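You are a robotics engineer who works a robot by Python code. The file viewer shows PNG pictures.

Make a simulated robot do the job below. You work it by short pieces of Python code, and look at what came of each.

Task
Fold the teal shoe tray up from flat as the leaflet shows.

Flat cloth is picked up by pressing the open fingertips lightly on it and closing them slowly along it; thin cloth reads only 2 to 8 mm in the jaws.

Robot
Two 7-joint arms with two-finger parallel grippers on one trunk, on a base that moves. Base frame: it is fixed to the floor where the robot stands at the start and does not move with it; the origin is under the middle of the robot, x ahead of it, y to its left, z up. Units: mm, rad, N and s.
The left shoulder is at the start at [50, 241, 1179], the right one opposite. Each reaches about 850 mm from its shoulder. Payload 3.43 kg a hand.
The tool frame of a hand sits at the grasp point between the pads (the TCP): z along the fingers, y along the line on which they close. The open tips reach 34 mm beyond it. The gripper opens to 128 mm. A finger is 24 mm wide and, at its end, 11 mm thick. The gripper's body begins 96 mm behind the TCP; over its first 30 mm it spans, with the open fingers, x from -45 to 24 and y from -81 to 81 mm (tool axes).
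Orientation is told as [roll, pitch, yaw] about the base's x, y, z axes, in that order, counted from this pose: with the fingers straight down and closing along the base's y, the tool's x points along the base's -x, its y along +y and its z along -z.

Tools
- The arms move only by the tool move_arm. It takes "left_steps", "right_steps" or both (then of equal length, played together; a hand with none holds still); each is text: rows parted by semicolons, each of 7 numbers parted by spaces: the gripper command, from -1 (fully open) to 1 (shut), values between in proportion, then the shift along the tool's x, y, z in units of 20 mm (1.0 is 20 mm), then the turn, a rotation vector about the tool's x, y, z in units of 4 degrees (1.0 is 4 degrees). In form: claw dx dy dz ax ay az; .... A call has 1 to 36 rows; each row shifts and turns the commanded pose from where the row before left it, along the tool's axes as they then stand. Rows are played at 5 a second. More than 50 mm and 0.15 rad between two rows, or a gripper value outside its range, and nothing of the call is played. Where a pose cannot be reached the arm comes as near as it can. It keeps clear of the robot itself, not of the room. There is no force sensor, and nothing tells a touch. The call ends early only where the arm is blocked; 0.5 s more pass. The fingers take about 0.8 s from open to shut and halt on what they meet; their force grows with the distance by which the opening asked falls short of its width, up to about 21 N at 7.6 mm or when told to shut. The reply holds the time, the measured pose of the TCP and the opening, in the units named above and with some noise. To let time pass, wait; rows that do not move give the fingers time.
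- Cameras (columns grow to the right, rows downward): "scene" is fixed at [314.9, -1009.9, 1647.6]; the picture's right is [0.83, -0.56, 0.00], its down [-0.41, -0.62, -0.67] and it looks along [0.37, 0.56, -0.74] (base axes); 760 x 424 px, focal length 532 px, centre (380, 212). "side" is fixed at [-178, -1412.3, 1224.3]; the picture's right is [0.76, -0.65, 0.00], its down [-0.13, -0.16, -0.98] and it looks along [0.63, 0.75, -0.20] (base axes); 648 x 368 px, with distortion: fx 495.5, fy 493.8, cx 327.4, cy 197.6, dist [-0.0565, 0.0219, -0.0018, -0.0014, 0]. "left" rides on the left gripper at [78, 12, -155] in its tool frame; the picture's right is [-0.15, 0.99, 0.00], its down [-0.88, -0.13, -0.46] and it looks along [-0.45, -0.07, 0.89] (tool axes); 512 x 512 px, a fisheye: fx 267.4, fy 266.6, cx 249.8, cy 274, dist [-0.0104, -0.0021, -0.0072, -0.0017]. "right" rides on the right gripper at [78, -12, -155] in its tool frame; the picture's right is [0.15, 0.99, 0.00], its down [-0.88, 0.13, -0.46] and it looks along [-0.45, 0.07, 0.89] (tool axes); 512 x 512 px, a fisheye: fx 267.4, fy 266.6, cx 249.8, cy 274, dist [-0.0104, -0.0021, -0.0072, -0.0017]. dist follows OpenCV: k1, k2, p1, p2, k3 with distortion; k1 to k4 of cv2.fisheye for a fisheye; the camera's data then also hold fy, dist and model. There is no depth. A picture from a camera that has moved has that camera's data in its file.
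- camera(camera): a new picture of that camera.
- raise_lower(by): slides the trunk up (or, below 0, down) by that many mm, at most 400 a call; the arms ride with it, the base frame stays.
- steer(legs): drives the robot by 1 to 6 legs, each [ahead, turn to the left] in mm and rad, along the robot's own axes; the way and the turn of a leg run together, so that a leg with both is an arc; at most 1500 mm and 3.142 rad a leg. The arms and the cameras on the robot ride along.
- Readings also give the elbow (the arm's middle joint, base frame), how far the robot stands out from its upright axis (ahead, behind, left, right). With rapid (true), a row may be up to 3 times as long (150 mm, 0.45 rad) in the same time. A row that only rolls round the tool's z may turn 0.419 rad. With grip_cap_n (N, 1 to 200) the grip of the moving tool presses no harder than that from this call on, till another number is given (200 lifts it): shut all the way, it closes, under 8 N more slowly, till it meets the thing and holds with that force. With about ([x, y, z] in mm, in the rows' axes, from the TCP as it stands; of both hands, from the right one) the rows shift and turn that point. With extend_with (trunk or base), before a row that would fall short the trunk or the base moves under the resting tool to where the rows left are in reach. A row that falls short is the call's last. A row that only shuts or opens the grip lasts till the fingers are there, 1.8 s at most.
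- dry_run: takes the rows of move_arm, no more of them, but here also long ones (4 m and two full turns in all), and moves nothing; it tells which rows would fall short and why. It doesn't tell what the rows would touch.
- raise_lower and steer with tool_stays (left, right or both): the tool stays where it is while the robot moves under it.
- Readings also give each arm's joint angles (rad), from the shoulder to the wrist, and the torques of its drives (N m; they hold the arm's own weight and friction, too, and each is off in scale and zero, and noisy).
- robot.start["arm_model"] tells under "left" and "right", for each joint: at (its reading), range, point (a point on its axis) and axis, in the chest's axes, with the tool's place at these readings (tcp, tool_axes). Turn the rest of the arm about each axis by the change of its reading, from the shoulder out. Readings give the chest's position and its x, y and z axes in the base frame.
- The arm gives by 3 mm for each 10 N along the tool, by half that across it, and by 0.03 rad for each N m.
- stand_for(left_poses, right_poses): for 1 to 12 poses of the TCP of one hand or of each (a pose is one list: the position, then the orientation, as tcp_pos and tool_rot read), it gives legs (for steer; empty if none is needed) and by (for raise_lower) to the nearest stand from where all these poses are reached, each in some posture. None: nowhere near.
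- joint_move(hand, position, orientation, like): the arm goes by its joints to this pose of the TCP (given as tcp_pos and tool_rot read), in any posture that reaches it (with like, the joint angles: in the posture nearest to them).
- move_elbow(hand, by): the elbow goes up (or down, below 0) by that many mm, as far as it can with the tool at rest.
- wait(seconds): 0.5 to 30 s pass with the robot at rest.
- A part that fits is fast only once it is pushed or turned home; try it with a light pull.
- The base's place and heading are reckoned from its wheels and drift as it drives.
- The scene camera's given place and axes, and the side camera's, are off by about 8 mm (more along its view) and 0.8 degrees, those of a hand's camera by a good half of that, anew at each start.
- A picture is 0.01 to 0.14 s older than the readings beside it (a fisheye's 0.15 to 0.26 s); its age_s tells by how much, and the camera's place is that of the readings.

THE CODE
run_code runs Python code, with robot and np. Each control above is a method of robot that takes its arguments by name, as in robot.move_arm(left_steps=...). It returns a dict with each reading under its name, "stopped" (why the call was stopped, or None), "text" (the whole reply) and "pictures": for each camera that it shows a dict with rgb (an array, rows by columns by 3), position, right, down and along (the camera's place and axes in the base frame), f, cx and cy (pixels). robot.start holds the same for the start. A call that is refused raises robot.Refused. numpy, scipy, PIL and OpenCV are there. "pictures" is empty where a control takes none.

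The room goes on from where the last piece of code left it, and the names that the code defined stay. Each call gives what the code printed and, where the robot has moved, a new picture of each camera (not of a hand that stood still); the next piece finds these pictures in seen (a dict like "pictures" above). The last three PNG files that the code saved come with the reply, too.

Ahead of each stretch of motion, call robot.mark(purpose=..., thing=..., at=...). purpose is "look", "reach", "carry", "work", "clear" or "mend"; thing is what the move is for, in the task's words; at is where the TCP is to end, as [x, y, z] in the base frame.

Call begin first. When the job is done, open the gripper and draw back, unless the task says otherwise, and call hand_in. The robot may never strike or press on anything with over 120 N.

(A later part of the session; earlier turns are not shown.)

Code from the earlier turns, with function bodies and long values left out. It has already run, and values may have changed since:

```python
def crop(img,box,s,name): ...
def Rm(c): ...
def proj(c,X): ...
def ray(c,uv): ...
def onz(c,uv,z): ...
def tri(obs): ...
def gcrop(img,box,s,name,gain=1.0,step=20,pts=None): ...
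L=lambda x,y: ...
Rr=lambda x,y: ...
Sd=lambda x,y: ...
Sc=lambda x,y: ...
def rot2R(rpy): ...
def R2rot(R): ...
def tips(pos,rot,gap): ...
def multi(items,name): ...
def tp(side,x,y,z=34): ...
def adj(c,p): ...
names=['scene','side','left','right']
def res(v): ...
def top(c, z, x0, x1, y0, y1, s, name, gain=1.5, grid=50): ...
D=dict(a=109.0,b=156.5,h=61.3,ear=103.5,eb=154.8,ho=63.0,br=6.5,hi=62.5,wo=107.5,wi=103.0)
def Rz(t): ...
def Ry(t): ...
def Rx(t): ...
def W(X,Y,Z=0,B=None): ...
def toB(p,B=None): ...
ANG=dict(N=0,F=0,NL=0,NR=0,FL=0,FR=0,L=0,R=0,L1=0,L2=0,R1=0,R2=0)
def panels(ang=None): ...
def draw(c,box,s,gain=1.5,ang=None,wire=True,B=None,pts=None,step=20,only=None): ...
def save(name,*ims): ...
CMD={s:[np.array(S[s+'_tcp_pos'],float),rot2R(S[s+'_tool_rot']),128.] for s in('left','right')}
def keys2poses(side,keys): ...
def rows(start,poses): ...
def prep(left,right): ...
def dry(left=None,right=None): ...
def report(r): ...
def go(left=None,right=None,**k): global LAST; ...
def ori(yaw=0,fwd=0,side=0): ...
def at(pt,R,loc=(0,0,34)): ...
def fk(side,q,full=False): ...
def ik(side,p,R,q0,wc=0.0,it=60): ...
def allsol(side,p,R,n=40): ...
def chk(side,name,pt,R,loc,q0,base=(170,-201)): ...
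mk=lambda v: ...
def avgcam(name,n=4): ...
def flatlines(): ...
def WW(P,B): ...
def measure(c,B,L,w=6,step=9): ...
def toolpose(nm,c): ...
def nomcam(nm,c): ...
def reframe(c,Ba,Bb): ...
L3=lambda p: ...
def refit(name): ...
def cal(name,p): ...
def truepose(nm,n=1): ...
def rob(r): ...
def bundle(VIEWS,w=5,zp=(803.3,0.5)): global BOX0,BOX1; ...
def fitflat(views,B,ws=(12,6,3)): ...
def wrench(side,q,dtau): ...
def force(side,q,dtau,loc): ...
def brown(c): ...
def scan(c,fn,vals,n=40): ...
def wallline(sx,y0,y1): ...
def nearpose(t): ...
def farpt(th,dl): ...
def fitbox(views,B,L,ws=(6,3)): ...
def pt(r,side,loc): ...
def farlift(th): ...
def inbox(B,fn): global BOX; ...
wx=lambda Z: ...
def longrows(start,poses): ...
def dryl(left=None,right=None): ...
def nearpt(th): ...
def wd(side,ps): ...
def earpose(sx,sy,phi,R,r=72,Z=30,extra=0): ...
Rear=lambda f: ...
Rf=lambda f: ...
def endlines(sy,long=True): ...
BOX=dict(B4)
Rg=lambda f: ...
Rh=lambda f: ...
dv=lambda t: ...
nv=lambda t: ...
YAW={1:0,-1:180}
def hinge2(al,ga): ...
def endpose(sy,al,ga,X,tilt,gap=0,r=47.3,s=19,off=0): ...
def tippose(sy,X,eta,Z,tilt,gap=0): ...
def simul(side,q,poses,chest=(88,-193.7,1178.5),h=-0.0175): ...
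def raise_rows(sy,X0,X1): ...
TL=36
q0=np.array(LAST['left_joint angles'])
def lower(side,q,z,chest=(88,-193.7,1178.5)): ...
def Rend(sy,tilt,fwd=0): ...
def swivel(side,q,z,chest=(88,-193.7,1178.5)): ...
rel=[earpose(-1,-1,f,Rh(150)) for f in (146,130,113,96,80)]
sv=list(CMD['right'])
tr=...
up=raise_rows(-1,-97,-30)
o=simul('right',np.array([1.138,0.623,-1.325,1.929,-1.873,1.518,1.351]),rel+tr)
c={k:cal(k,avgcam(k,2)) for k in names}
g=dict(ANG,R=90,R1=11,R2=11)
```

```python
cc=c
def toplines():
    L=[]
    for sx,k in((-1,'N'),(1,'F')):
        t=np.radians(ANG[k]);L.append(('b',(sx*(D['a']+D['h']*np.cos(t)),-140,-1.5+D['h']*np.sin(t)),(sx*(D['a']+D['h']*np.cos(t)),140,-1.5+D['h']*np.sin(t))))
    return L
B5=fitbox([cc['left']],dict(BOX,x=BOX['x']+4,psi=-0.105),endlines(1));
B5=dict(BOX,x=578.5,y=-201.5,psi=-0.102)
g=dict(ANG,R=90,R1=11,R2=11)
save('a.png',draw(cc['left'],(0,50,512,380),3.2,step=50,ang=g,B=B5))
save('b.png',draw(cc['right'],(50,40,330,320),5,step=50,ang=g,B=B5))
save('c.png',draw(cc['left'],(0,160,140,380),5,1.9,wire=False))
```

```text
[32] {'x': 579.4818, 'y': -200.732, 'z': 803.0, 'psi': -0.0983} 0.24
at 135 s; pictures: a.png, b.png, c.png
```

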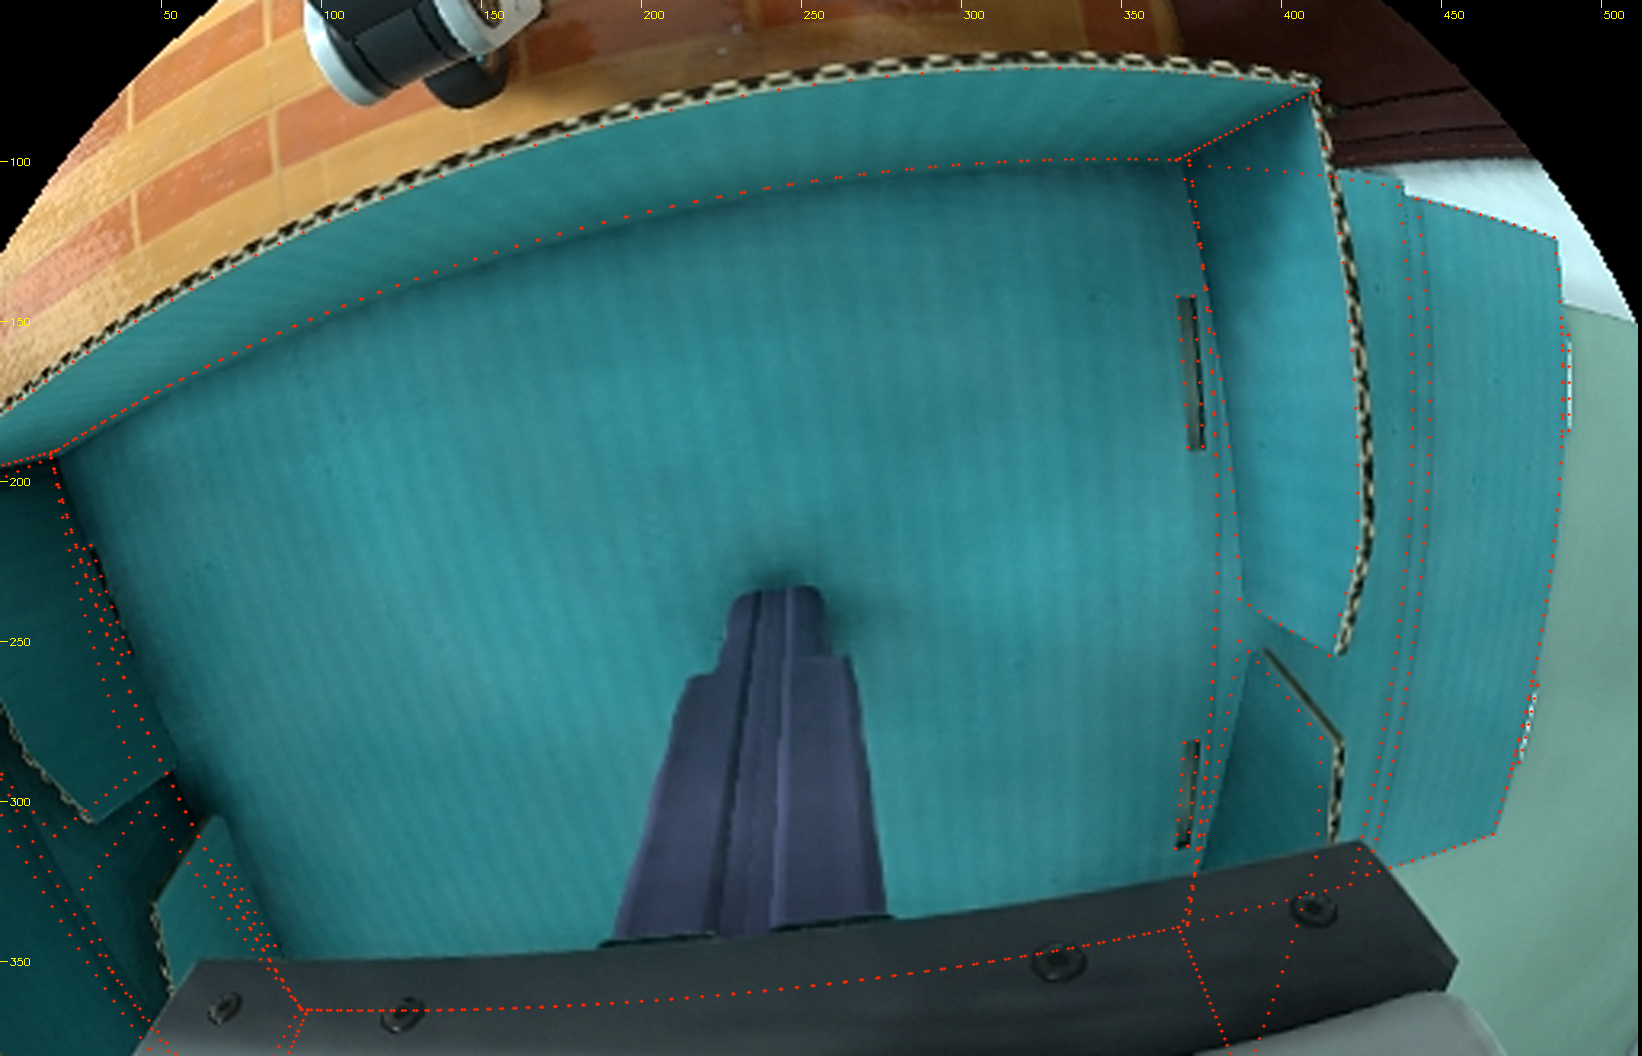

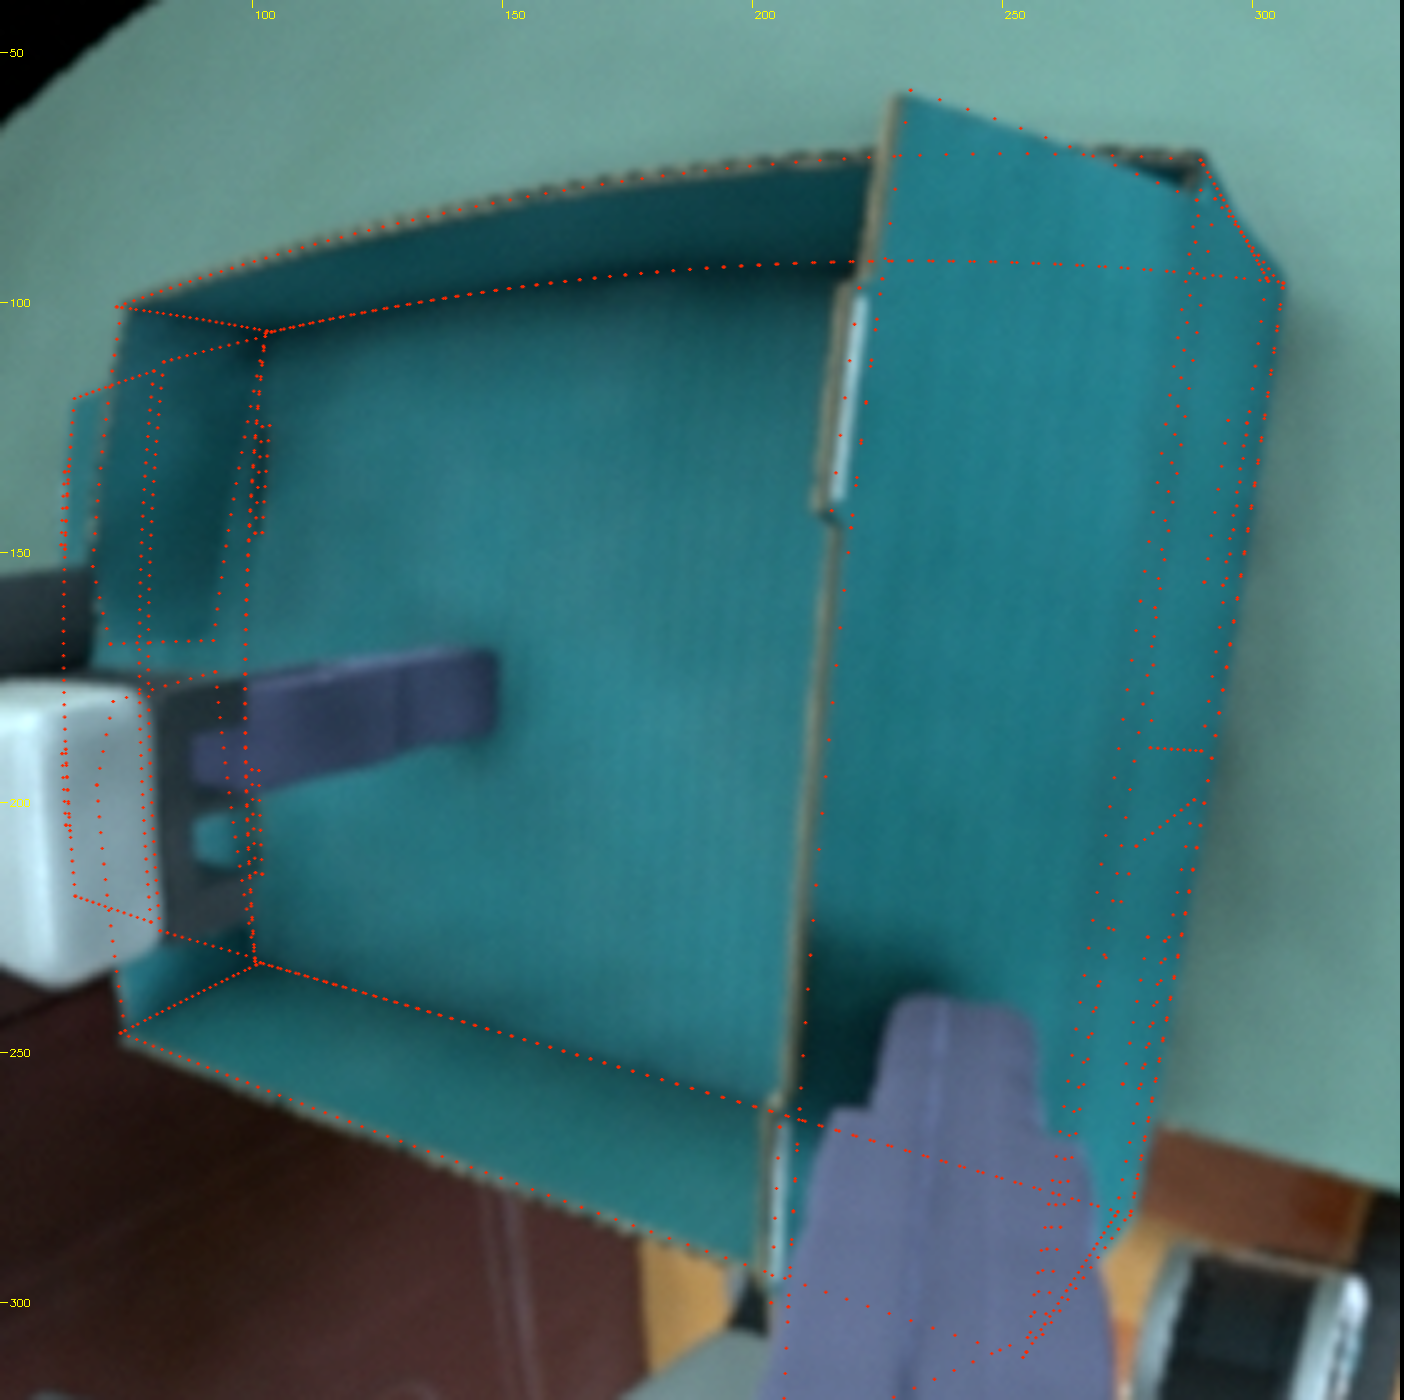

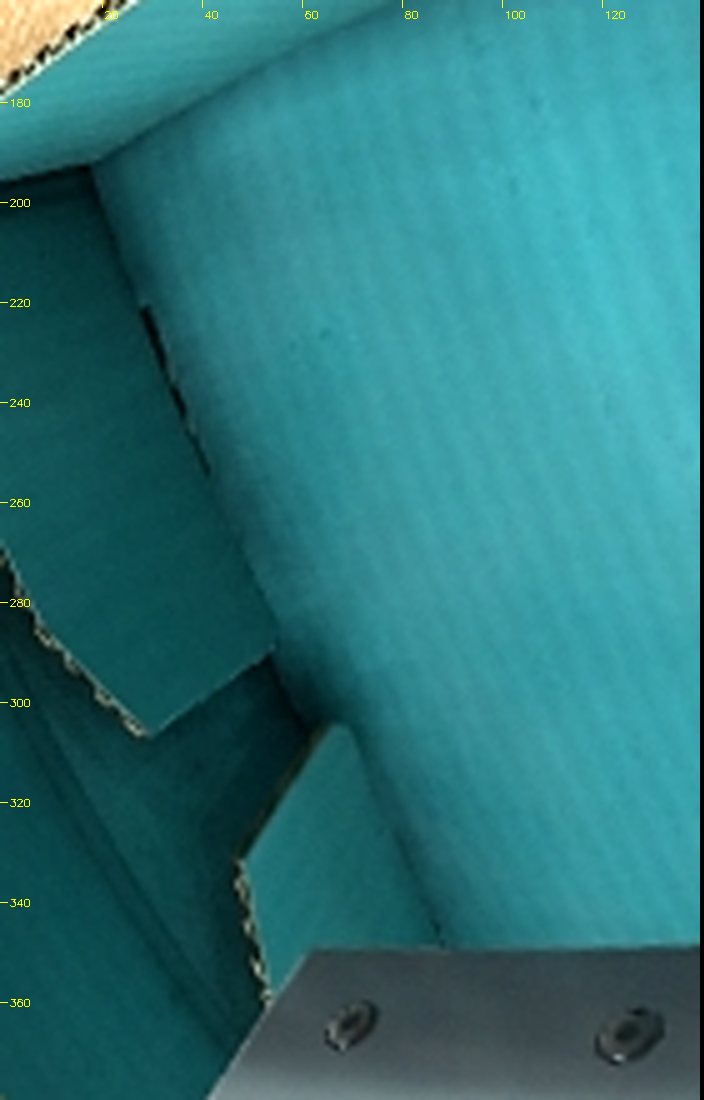

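```python
BOX.update(x=579.3,y=-201.0,psi=-0.099)
robot.mark(purpose='reach',thing='left end wall of the teal shoe tray',at=L3(at((-103,290,-20),Rend(1,36))))
r=robot.move_elbow(hand='left',by=-180);report(r);LAST=r
YAW[1]=4
def back_rows(sy,X):
    return [endpose(sy,a,g_,X,np.interp(a,[35,90],[36,22])) for a,g_ in((87,17),(79,15),(69,12),(59,9),(50,6))]
bk=back_rows(-1,-36)
sv=list(CMD['right']);CMD['right']=list(bk[-1])
RHo=ori(180)
tr=keys2poses('right',[(3,*tippose(-1,-32,248,118,26)),(6,*tippose(-1,-25,185,120,17)),(10,*tippose(-1,-14,85,70,5)),(14,*tippose(-1,-10,45,10,0)),(17,*tippose(-1,-10,45,-9,0)),(18,*tippose(-1,-10,45,-14,0))])
CMD['right']=sv
p,R,g=CMD['left']
tl=keys2poses('left',[(4,p,R,0),(7,*tippose(1,-12,60,40,2)),(12,*tippose(1,-50,170,88,13)),(16,*tippose(1,-90,275,50,25)),(19,*tippose(1,-104,311,5,32)),(22,*tippose(1,-104,303,-22,36)),(23,*endpose(1,0,0,-104,36,off=9))])
upL=raise_rows(1,-103,-88)
o=simul('left',np.array(r['left_joint angles']),tl+upL);E=np.array([x[1] for x in o]);Q=np.array([x[0] for x in o])
print('max elbow',E[E[:,1].argmax()].round(),E[:,1].argmax(),Q.min(0).round(2),Q.max(0).round(2),max(x[2] for x in o))
print([toB(p+34*R[:,2]).round().tolist() for p,R,g in bk[-1:]+tr]);print([toB(p+34*R[:,2]).round().tolist() for p,R,g in tl[4:]])
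prep(tl,bk+tr);dryl(tl+upL,bk+tr)
```

```text
left tcp [ 576.7 -153.   837.6] rot [-0.001, -0.008, -0.118] gap 0.1 | err [ 6.1 -1.3 11.6] [-0.002 -0.008  0.006] | tip(box) [-7.1 47.5  0.6]
    q [0.953, 0.197, -1.019, 1.435, -2.255, 1.82, -2.271] tau [2.82, -2.64, -0.47, 0.39, 0.74, -0.88, 0.13] elbow [400.1, 86.4, 1009.7]
right tcp [ 523.8 -356.2  939.3] rot [-0.382, 0.0, 3.01] gap 0.1 | err [-0.4  0.7 -1.6] [-0.002  0.    -0.008] | tip(box) [ -39.5 -147.3  104.8]
    q [1.232, 0.92, -1.218, 1.939, -1.555, 1.377, 1.079] tau [12.01, 0.38, 7.4, 1.46, 0.52, -0.98, 0.07] elbow [327.3, -672.0, 1119.5]
t 137.0 stopped None chest [88.3, -194.7, 1177.8]
max elbow [ 228.  299. 1018.] 17 [ 0.29  0.2  -1.03  1.43 -2.26  1.57 -3.  ] [ 0.98  0.97 -0.26  1.96 -1.52  1.95 -2.18] 0.01590052816767928
[[-36.0, -237.0, 80.0], [-35.0, -240.0, 91.0], [-34.0, -245.0, 108.0], [-32.0, -248.0, 118.0], [-30.0, -237.0, 119.0], [-28.0, -212.0, 120.0], [-25.0, -185.0, 120.0], [-22.0, -159.0, 114.0], [-19.0, -131.0, 101.0], [-16.0, -104.0, 85.0], [-14.0, -85.0, 70.0], [-13.0, -71.0, 55.0], [-11.0, -58.0, 38.0], [-10.0, -49.0, 22.0], [-10.0, -45.0, 10.0], [-10.0, -45.0, 2.0], [-10.0, -45.0, -4.0], [-10.0, -45.0, -9.0], [-10.0, -45.0, -14.0]]
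[[-13.0, 50.0, -1.0], [-12.0, 54.0, 21.0], [-12.0, 60.0, 40.0], [-15.0, 72.0, 53.0], [-22.0, 92.0, 66.0], [-31.0, 117.0, 77.0], [-41.0, 144.0, 85.0], [-50.0, 170.0, 88.0], [-60.0, 197.0, 84.0], [-71.0, 226.0, 75.0], [-82.0, 254.0, 63.0], [-90.0, 275.0, 50.0], [-96.0, 292.0, 36.0], [-102.0, 306.0, 19.0], [-104.0, 311.0, 5.0], [-104.0, 309.0, -5.0], [-104.0, 307.0, -14.0], [-104.0, 303.0, -22.0], [-104.0, 293.0, -30.0]]
left hand would fall short: row 21, 22 (row 21: joint 7 at its end (1 is at the shoulder); short by 9.0 mm and 0.017 rad; another posture of the arm reaches the last pose; with extend_with the robot looks for a place from which the rows are in reach) [ 0  1  2  3  4  5  6  7  8 10 11 12 13 14 15 16 17 18 19 20 21 22 23 24
 25 26 27 29 30 31 32 33 34 35 36 37]
at 137 s; pictures: scene, side
```

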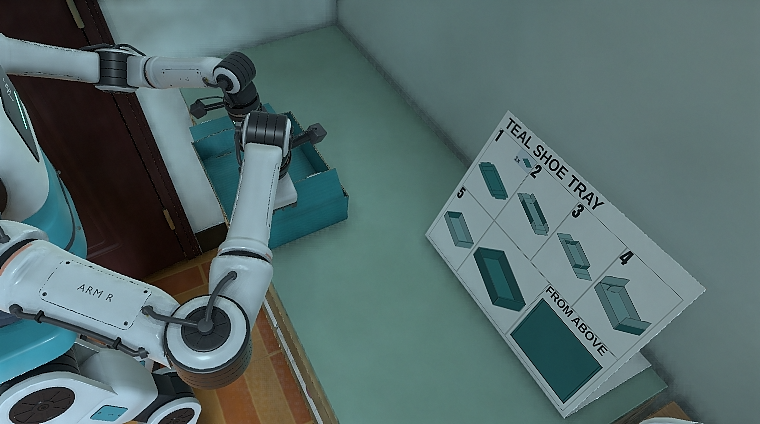

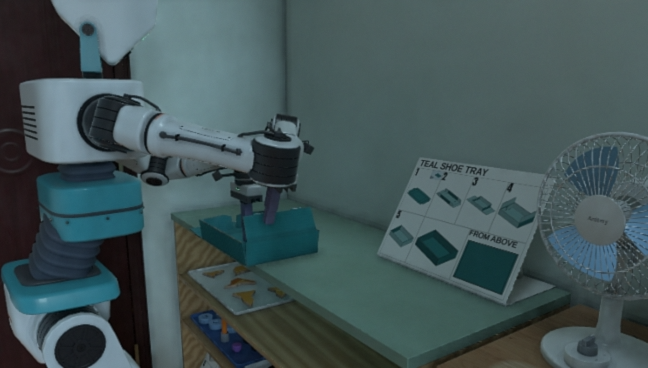

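```python
def withyaw(y,fn):
    old=YAW[1];YAW[1]=y
    try: return fn()
    finally: YAW[1]=old
YAW[1]=0
p,R,g=CMD['left']
tl=keys2poses('left',[(4,p,R,0),(7,*tippose(1,-12,60,40,2)),(12,*withyaw(6,lambda:tippose(1,-50,170,88,13))),(16,*withyaw(12,lambda:tippose(1,-90,275,50,25))),(19,*withyaw(14,lambda:tippose(1,-103,311,5,32))),(22,*withyaw(14,lambda:tippose(1,-103,302,-22,36))),(24,*withyaw(14,lambda:endpose(1,0,0,-103,36,off=6)))])
als=[0,2,6,12,19,27,36,45,54,63,72,80,86,90,90]
def leftraise():
    return [withyaw(np.interp(a,[6,54],[14,0]),lambda:endpose(1,a,min(18,a*.9)+(3 if i==len(als)-1 else 0),np.interp(a,[12,63],[-102,-90]),np.interp(a,[35,90],[36,24]))) for i,a in enumerate(als)]
upL=leftraise()
o=simul('left',np.array(r['left_joint angles']),tl+upL);E=np.array([x[1] for x in o]);Q=np.array([x[0] for x in o])
print('max elbow',E[E[:,1].argmax()].round(),E[:,1].argmax(),Q.min(0).round(2),Q.max(0).round(2),max(x[2] for x in o))
prep(tl,bk+tr);ok=dryl(tl+upL,bk+tr)
```

```text
max elbow [ 229.  297. 1016.] 17 [ 0.28  0.2  -1.03  1.43 -2.26  1.58 -2.86] [ 0.99  0.96 -0.24  1.95 -1.53  1.95 -2.23] 0.01385721008965763
every row is in reach
at 137 s; pictures: scene, side
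```

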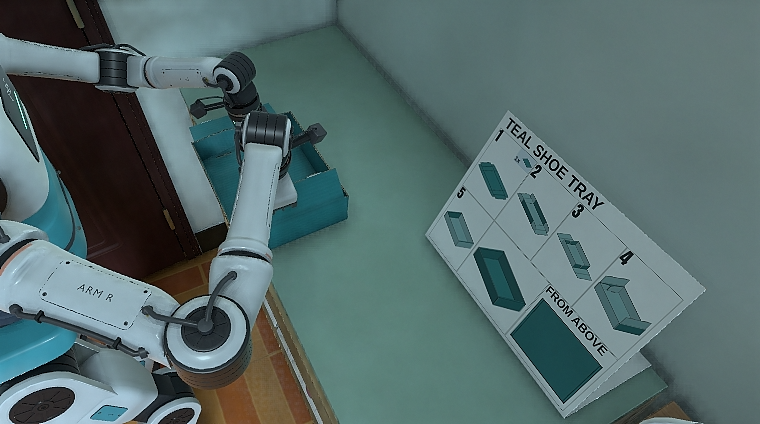

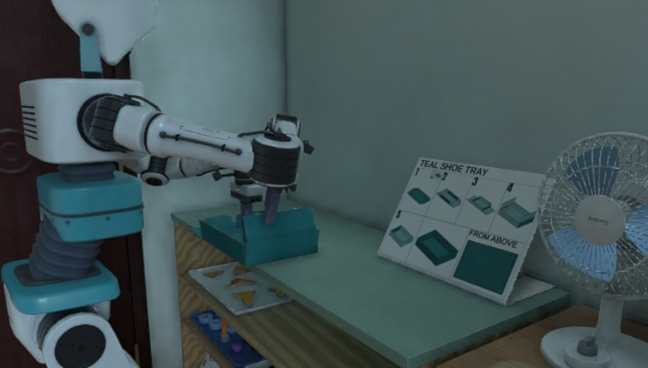

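```python
tl=keys2poses('left',[(4,p,R,0),(8,*tippose(1,-12,60,40,2)),(13,*withyaw(6,lambda:tippose(1,-50,170,88,13))),(18,*withyaw(12,lambda:tippose(1,-90,275,50,25))),(23,*withyaw(14,lambda:tippose(1,-103,310,4,33)))])
robot.mark(purpose='reach',thing='left end wall of the teal shoe tray',at=L3(tl[-1][0]))
r=go(tl,bk+tr);print(r['stands out'])
c={k:cal(k,avgcam(k,2)) for k in names}
B5=fitbox([c['left']],BOX,endlines(1))
ANG.update(R=48,R1=2,R2=2)
save('a.png',draw(c['left'],(0,0,512,400),1.8,step=50),draw(c['right'],(0,0,512,400),1.8,step=50))
save('b.png',draw(c['side'],(190,170,370,290),7,1.8,only=['R','Ri']))
```

```text
left tcp [508.7 133.7 837.1] rot [-0.566, 0.129, 0.107] gap 0.1 | err [-0.6 -2.4  1.6] [-0.003 -0.004  0.   ] | tip(box) [-103.2  307.5    5.6]
    q [0.555, 1.171, -0.719, 1.566, -1.328, 1.374, -2.817] tau [8.47, 8.91, 6.03, 1.77, 0.68, -0.03, 0.07] elbow [232.9, 326.6, 1074.8]
right tcp [ 565.5 -244.1  836.7] rot [-0.002, 0.003, 3.042] gap 0.1 | err [ 0.6  0.7 13.7] [ 0.002 -0.003 -0.001] | tip(box) [ -9.4 -44.2  -0.3]
    q [1.248, 0.283, -1.468, 1.447, -1.878, 1.541, 1.234] tau [2.85, -0.76, -1.81, -1.38, -0.75, -1.92, 0.0] elbow [422.7, -506.8, 1085.8]
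t 142.8 stopped None chest [87.1, -194.1, 1179.6]
[576.0, 280.0, 585.0, 371.0]
[17] {'x': 575.3314, 'y': -199.6847, 'z': 803.0, 'psi': -0.1024} 0.22
at 143 s; pictures: scene, right, left, side, a.png, b.png
```

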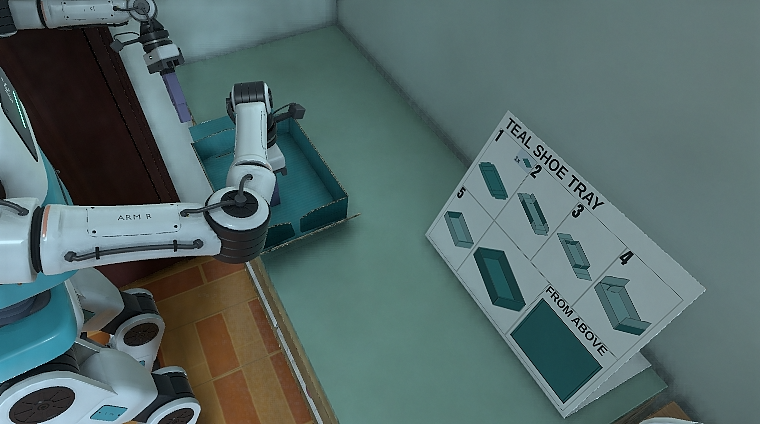

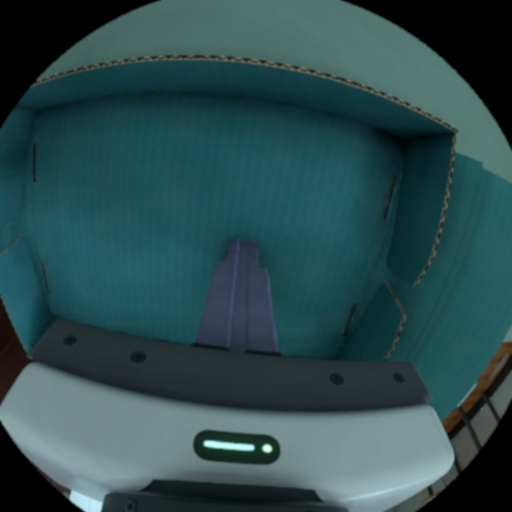

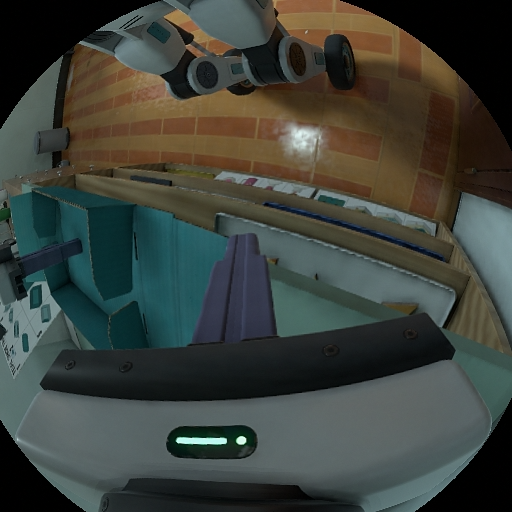

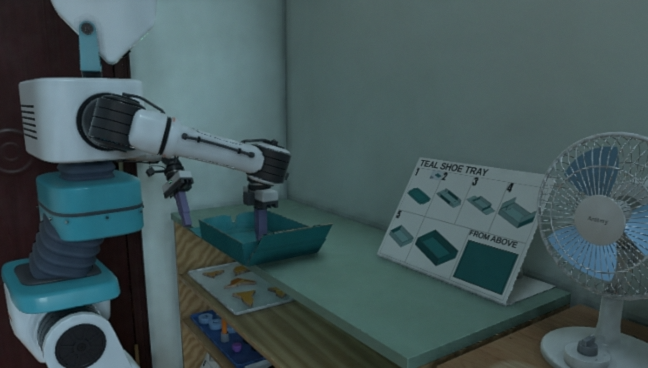

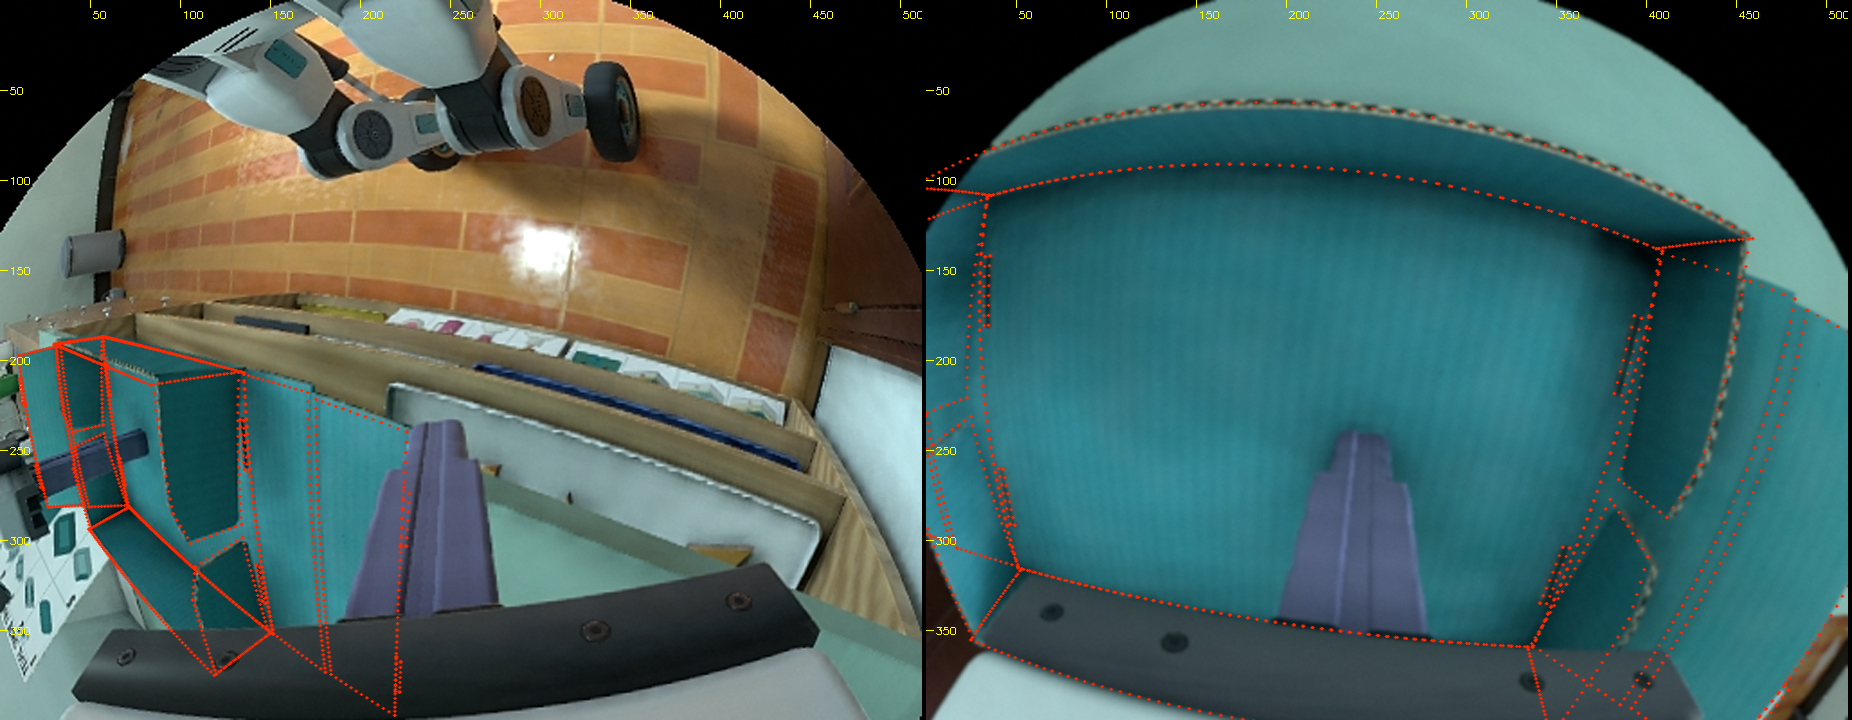

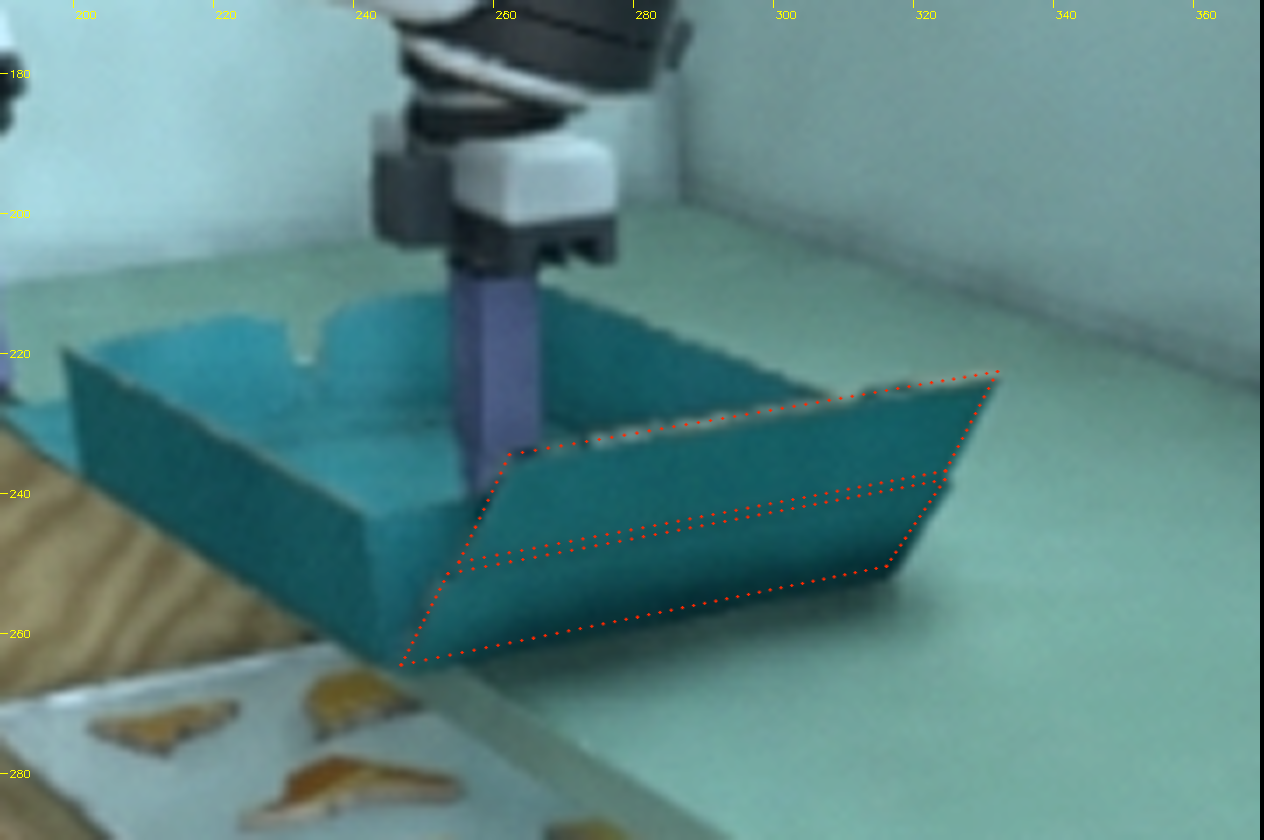

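```python
robot.mark(purpose='reach',thing='left end wall of the teal shoe tray',at=L3(withyaw(14,lambda:endpose(1,0,0,-103,36,off=6))[0]))
r=robot.move_elbow(hand='left',by=-100);report(r);LAST=r;print(r['stands out'])
BOX.update(x=578.0,y=-200.8,psi=-0.099)
hk=keys2poses('left',[(3,*withyaw(14,lambda:tippose(1,-102.5,302,-22,36))),(5,*withyaw(14,lambda:endpose(1,0,0,-102.5,36,off=4)))])
upL=leftraise()
prep(hk+upL,None);ok=dryl(hk+upL)
save('a.png',draw(c['left'],(160,190,330,330),8,step=20))
```

```text
left tcp [509.2 133.4 837.2] rot [-0.567, 0.128, 0.108] gap 0.1 | err [-0.1 -2.7  1.7] [-0.004 -0.005  0.001] | tip(box) [-102.6  307.2    5.8]
    q [0.283, 0.808, -0.072, 1.566, -1.726, 1.778, -2.798] tau [8.65, 8.67, 4.26, 3.53, 0.57, -0.07, 0.1] elbow [225.6, 267.3, 978.3]
right tcp [ 565.6 -244.   836.7] rot [-0.002, 0.001, 3.042] gap 0.1 | err [ 0.7  0.8 13.7] [ 0.002 -0.001 -0.001] | tip(box) [ -9.3 -44.1  -0.3]
    q [1.251, 0.283, -1.468, 1.449, -1.876, 1.543, 1.236] tau [2.94, -0.27, -1.9, -1.17, -0.77, -1.92, 0.02] elbow [424.5, -507.5, 1086.1]
t 144.1 stopped None chest [87.8, -195.5, 1178.4]
[576.0, 280.0, 530.0, 371.0]
every row is in reach
at 144 s; pictures: scene, side, a.png
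```

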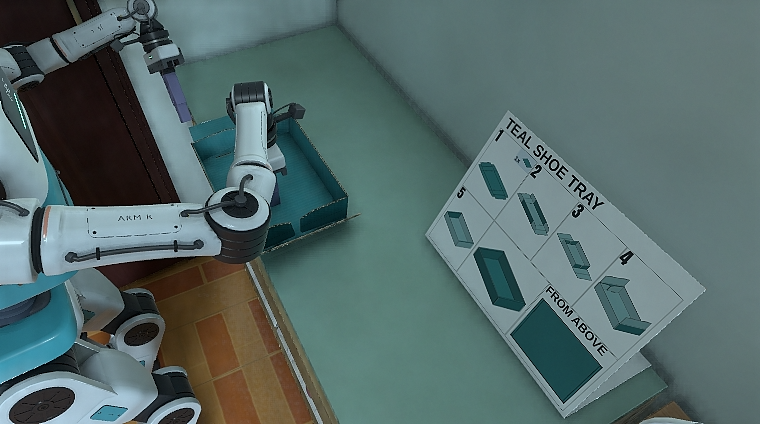

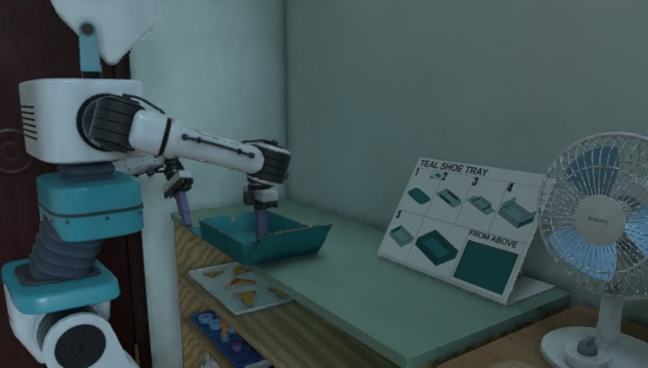

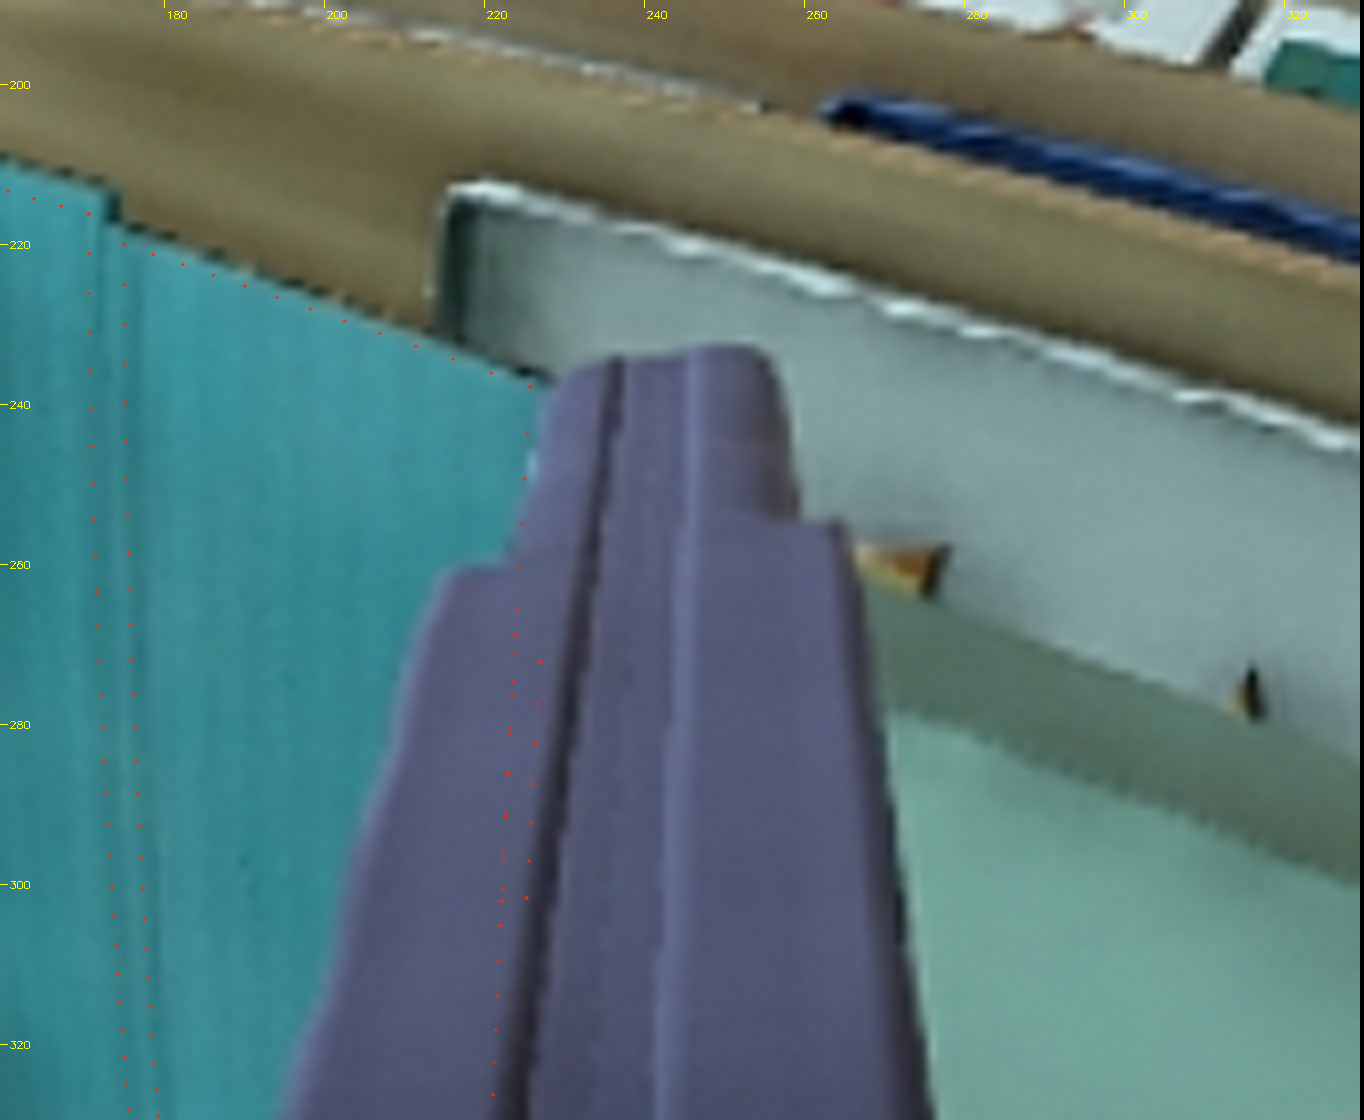

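```python
te=toB(onz(c['left'],[(272,279),(325,298)],801)).round(1);print('table edge',te)
assert te[0,0]>-86
BOX['y']=-199.0
hk=keys2poses('left',[(3,*withyaw(14,lambda:tippose(1,-102.5,302,-22,36))),(5,*withyaw(14,lambda:endpose(1,0,0,-102.5,36,off=4)))])
upL=leftraise()
robot.mark(purpose='work',thing='left end wall of the teal shoe tray',at=L3(upL[-1][0]))
r=go(hk+upL);print(r['stands out'])
rw=robot.wait(seconds=3)
c={k:cal(k,avgcam(k,2)) for k in names}
BOX['y']=-200.3
g=dict(ANG,L=90,L1=10,L2=10)
save('a.png',draw(c['left'],(0,0,512,400),1.8,step=50,ang=g),draw(c['right'],(0,0,512,400),1.8,step=50,ang=g))
```

```text
table edge [[-81.3 333.   -2. ]
 [-82.2 376.7  -2. ]]
left tcp [504.3 -29.2 940.2] rot [-0.414, -0.005, -0.095] gap 0.1 | err [-0.2 -1.3 -0.7] [ 0.004 -0.005  0.004] | tip(box) [-89.9 148.  106.1]
    q [0.768, 0.778, -0.606, 1.965, -1.684, 1.752, -2.307] tau [10.7, 1.59, 5.03, 2.4, 0.75, -1.04, 0.05] elbow [316.3, 255.2, 1025.9]
right tcp [ 565.6 -243.9  836.7] rot [-0.002, 0.003, 3.042] gap 0.1 | err [ 0.7  0.9 13.7] [ 0.002 -0.003 -0.001] | tip(box) [ -7.8 -45.8  -0.3]
    q [1.25, 0.283, -1.468, 1.447, -1.878, 1.541, 1.234] tau [2.92, -0.65, -1.59, -1.32, -0.7, -1.9, 0.02] elbow [422.6, -507.1, 1086.3]
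t 148.4 stopped None chest [86.4, -193.0, 1179.2]
[576.0, 280.0, 525.0, 370.0]
at 151 s; pictures: scene, left, side, a.png
```

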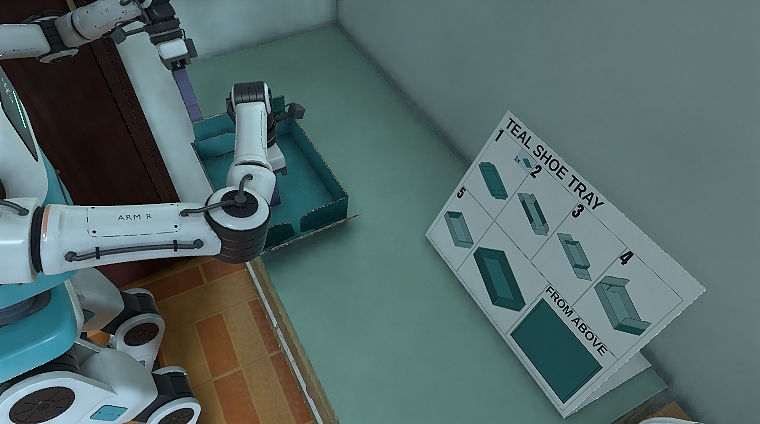

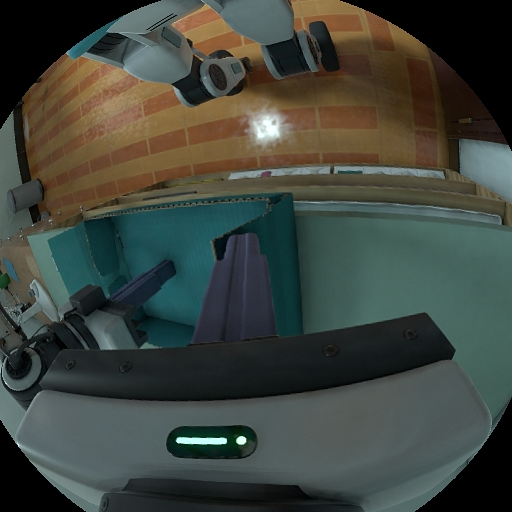

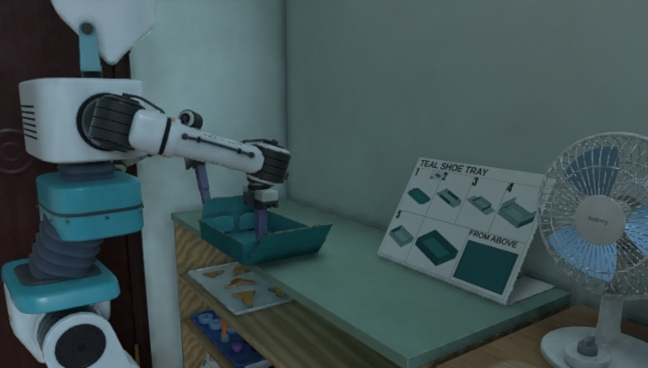

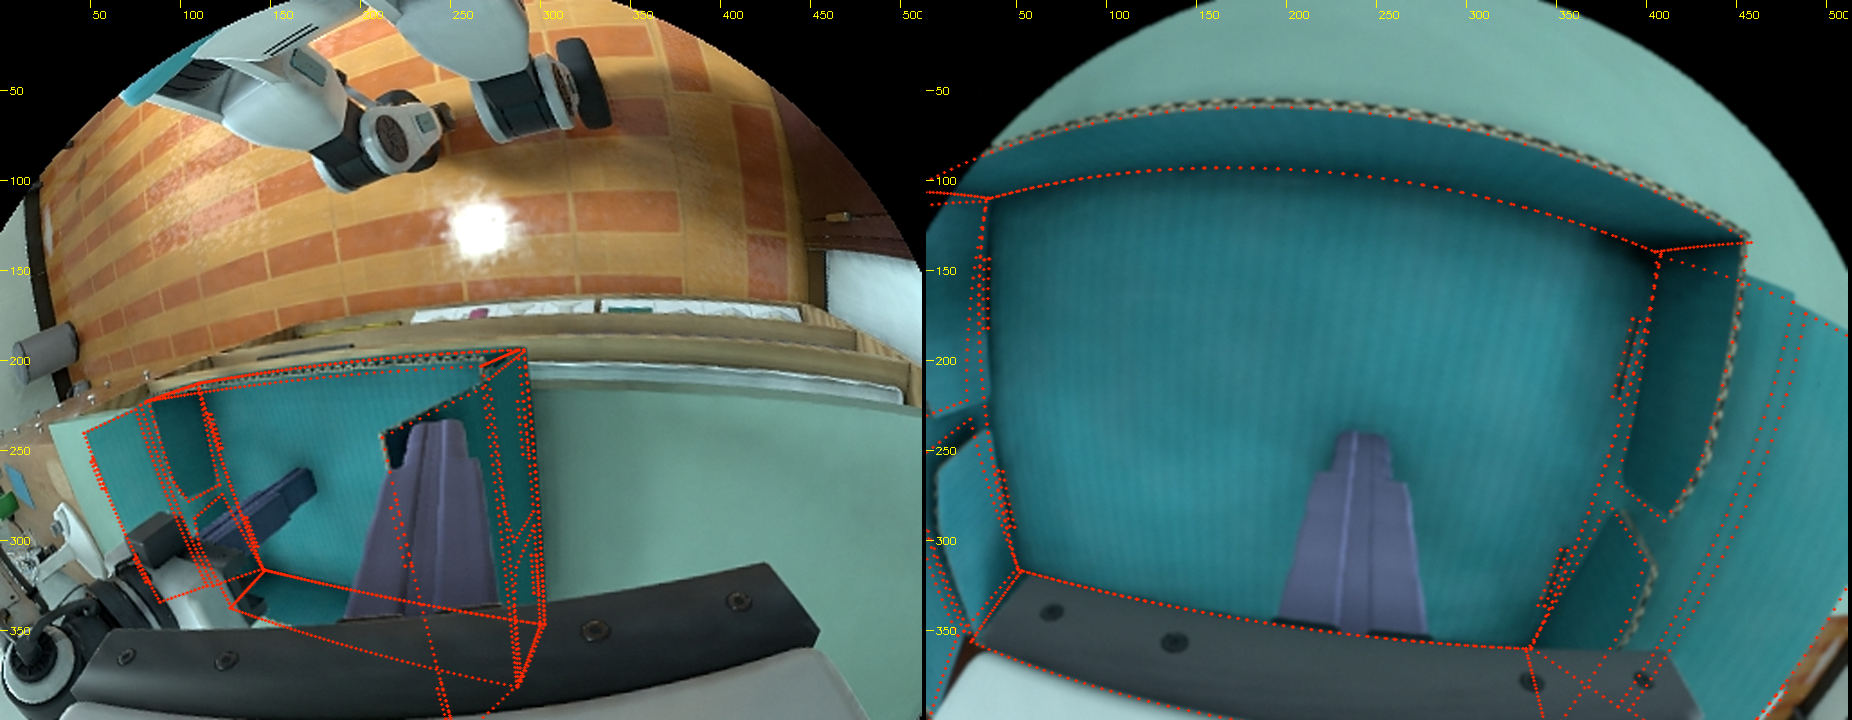

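```python
BOX.update(x=578.8,y=-200.5,psi=-0.099)
G0=56.
def innerpose(sy,X,eta,Z,tilt,gap):
    R=Rend(sy,tilt);return (at((X,sy*eta,Z),R,(0,-gap/2-5.5,34)),R,gap)
def sympose(sy,al,ga,tilt,off=0,X=0): return endpose(sy,al,ga,X,tilt,gap=G0,r=49,s=13,off=off)
bk=[endpose(1,a,g_,-90,np.interp(a,[35,90],[32,24]),s=15) for a,g_ in((87,17),(79,15),(69,12),(59,8),(50,4))]
sv=list(CMD['left']);CMD['left']=list(bk[-1])
tl=keys2poses('left',[(3,*endpose(1,47,2,-82,29,gap=10,s=14,off=8)),(14,*sympose(1,47,2,24,off=6))])
CMD['left']=sv
p,R,g=CMD['right']
tr=keys2poses('right',[(4,p,R,0),(7,*innerpose(-1,-8,50,32,1,0)),(12,*innerpose(-1,-4,150,102,6,10)),(16,*innerpose(-1,0,235,122,16,42)),(18,*innerpose(-1,0,261,108,22,G0)),(21,*sympose(-1,47,2,24,off=6))])
f=lambda ps:[(toB(p+R@np.array([0,-g/2-8,34])).round()[1:].tolist(),toB(p+R@np.array([0,g/2+8,34])).round()[1:].tolist()) for p,R,g in ps]
print(f(tr[8:]));print(f(bk[-1:]+tl[::3]))
prep(bk+tl,tr)
if dryl(bk+tl,tr):
    robot.mark(purpose='reach',thing='both end walls of the teal shoe tray',at=L3(tr[-1][0]))
    r=go(bk+tl,tr);print(r['stands out'])
    c={k:cal(k,avgcam(k,2)) for k in names}
    ANG.update(L=47,L1=1,L2=1,R=47,R1=1,R2=1)
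    save('a.png',draw(c['left'],(0,0,512,400),1.8,step=50),draw(c['right'],(0,0,512,400),1.8,step=50))
```

```text
[([-76.0, 65.0], [-94.0, 64.0]), ([-100.0, 81.0], [-120.0, 79.0]), ([-124.0, 94.0], [-147.0, 92.0]), ([-148.0, 102.0], [-173.0, 100.0]), ([-170.0, 108.0], [-201.0, 104.0]), ([-193.0, 114.0], [-232.0, 107.0]), ([-214.0, 119.0], [-263.0, 108.0]), ([-233.0, 123.0], [-288.0, 107.0]), ([-250.0, 119.0], [-313.0, 97.0]), ([-259.0, 109.0], [-325.0, 82.0]), ([-256.0, 98.0], [-323.0, 69.0]), ([-252.0, 86.0], [-318.0, 57.0]), ([-249.0, 79.0], [-315.0, 50.0])]
[([234.0, 86.0], [248.0, 78.0]), ([239.0, 83.0], [255.0, 74.0]), ([250.0, 77.0], [276.0, 62.0]), ([251.0, 77.0], [290.0, 57.0]), ([250.0, 78.0], [304.0, 53.0]), ([249.0, 79.0], [313.0, 50.0])]
every row is in reach 
left tcp [607.2  93.1 898.5] rot [-0.419, -0.007, -0.1] gap 55.8 | err [-0.8 -0.7  0.3] [-0.001 -0.007 -0.001] | tip(box) [ -0.6 281.1  64.4]
    q [0.866, 0.791, -0.616, 1.368, -1.721, 1.73, -2.871] tau [11.97, 4.77, 5.09, 2.33, 0.47, -0.16, 0.02] elbow [331.8, 255.6, 1044.2]
right tcp [ 549.1 -495.1  897.5] rot [-0.42, 0.002, 3.042] gap 56.6 | err [-0.5 -0.3 -0.7] [ 0.001 -0.002 -0.001] | tip(box) [  -0.4 -282.2   63.5]
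    q [1.107, 1.145, -1.185, 1.684, -1.403, 1.323, 0.538] tau [10.22, 4.14, 6.96, 1.03, 0.46, -0.21, -0.02] elbow [264.5, -711.9, 1120.1]
t 157.7 stopped None chest [89.4, -194.3, 1180.4]
[564.0, 280.0, 524.0, 582.0]
at 158 s; pictures: scene, right, left, side, a.png
```

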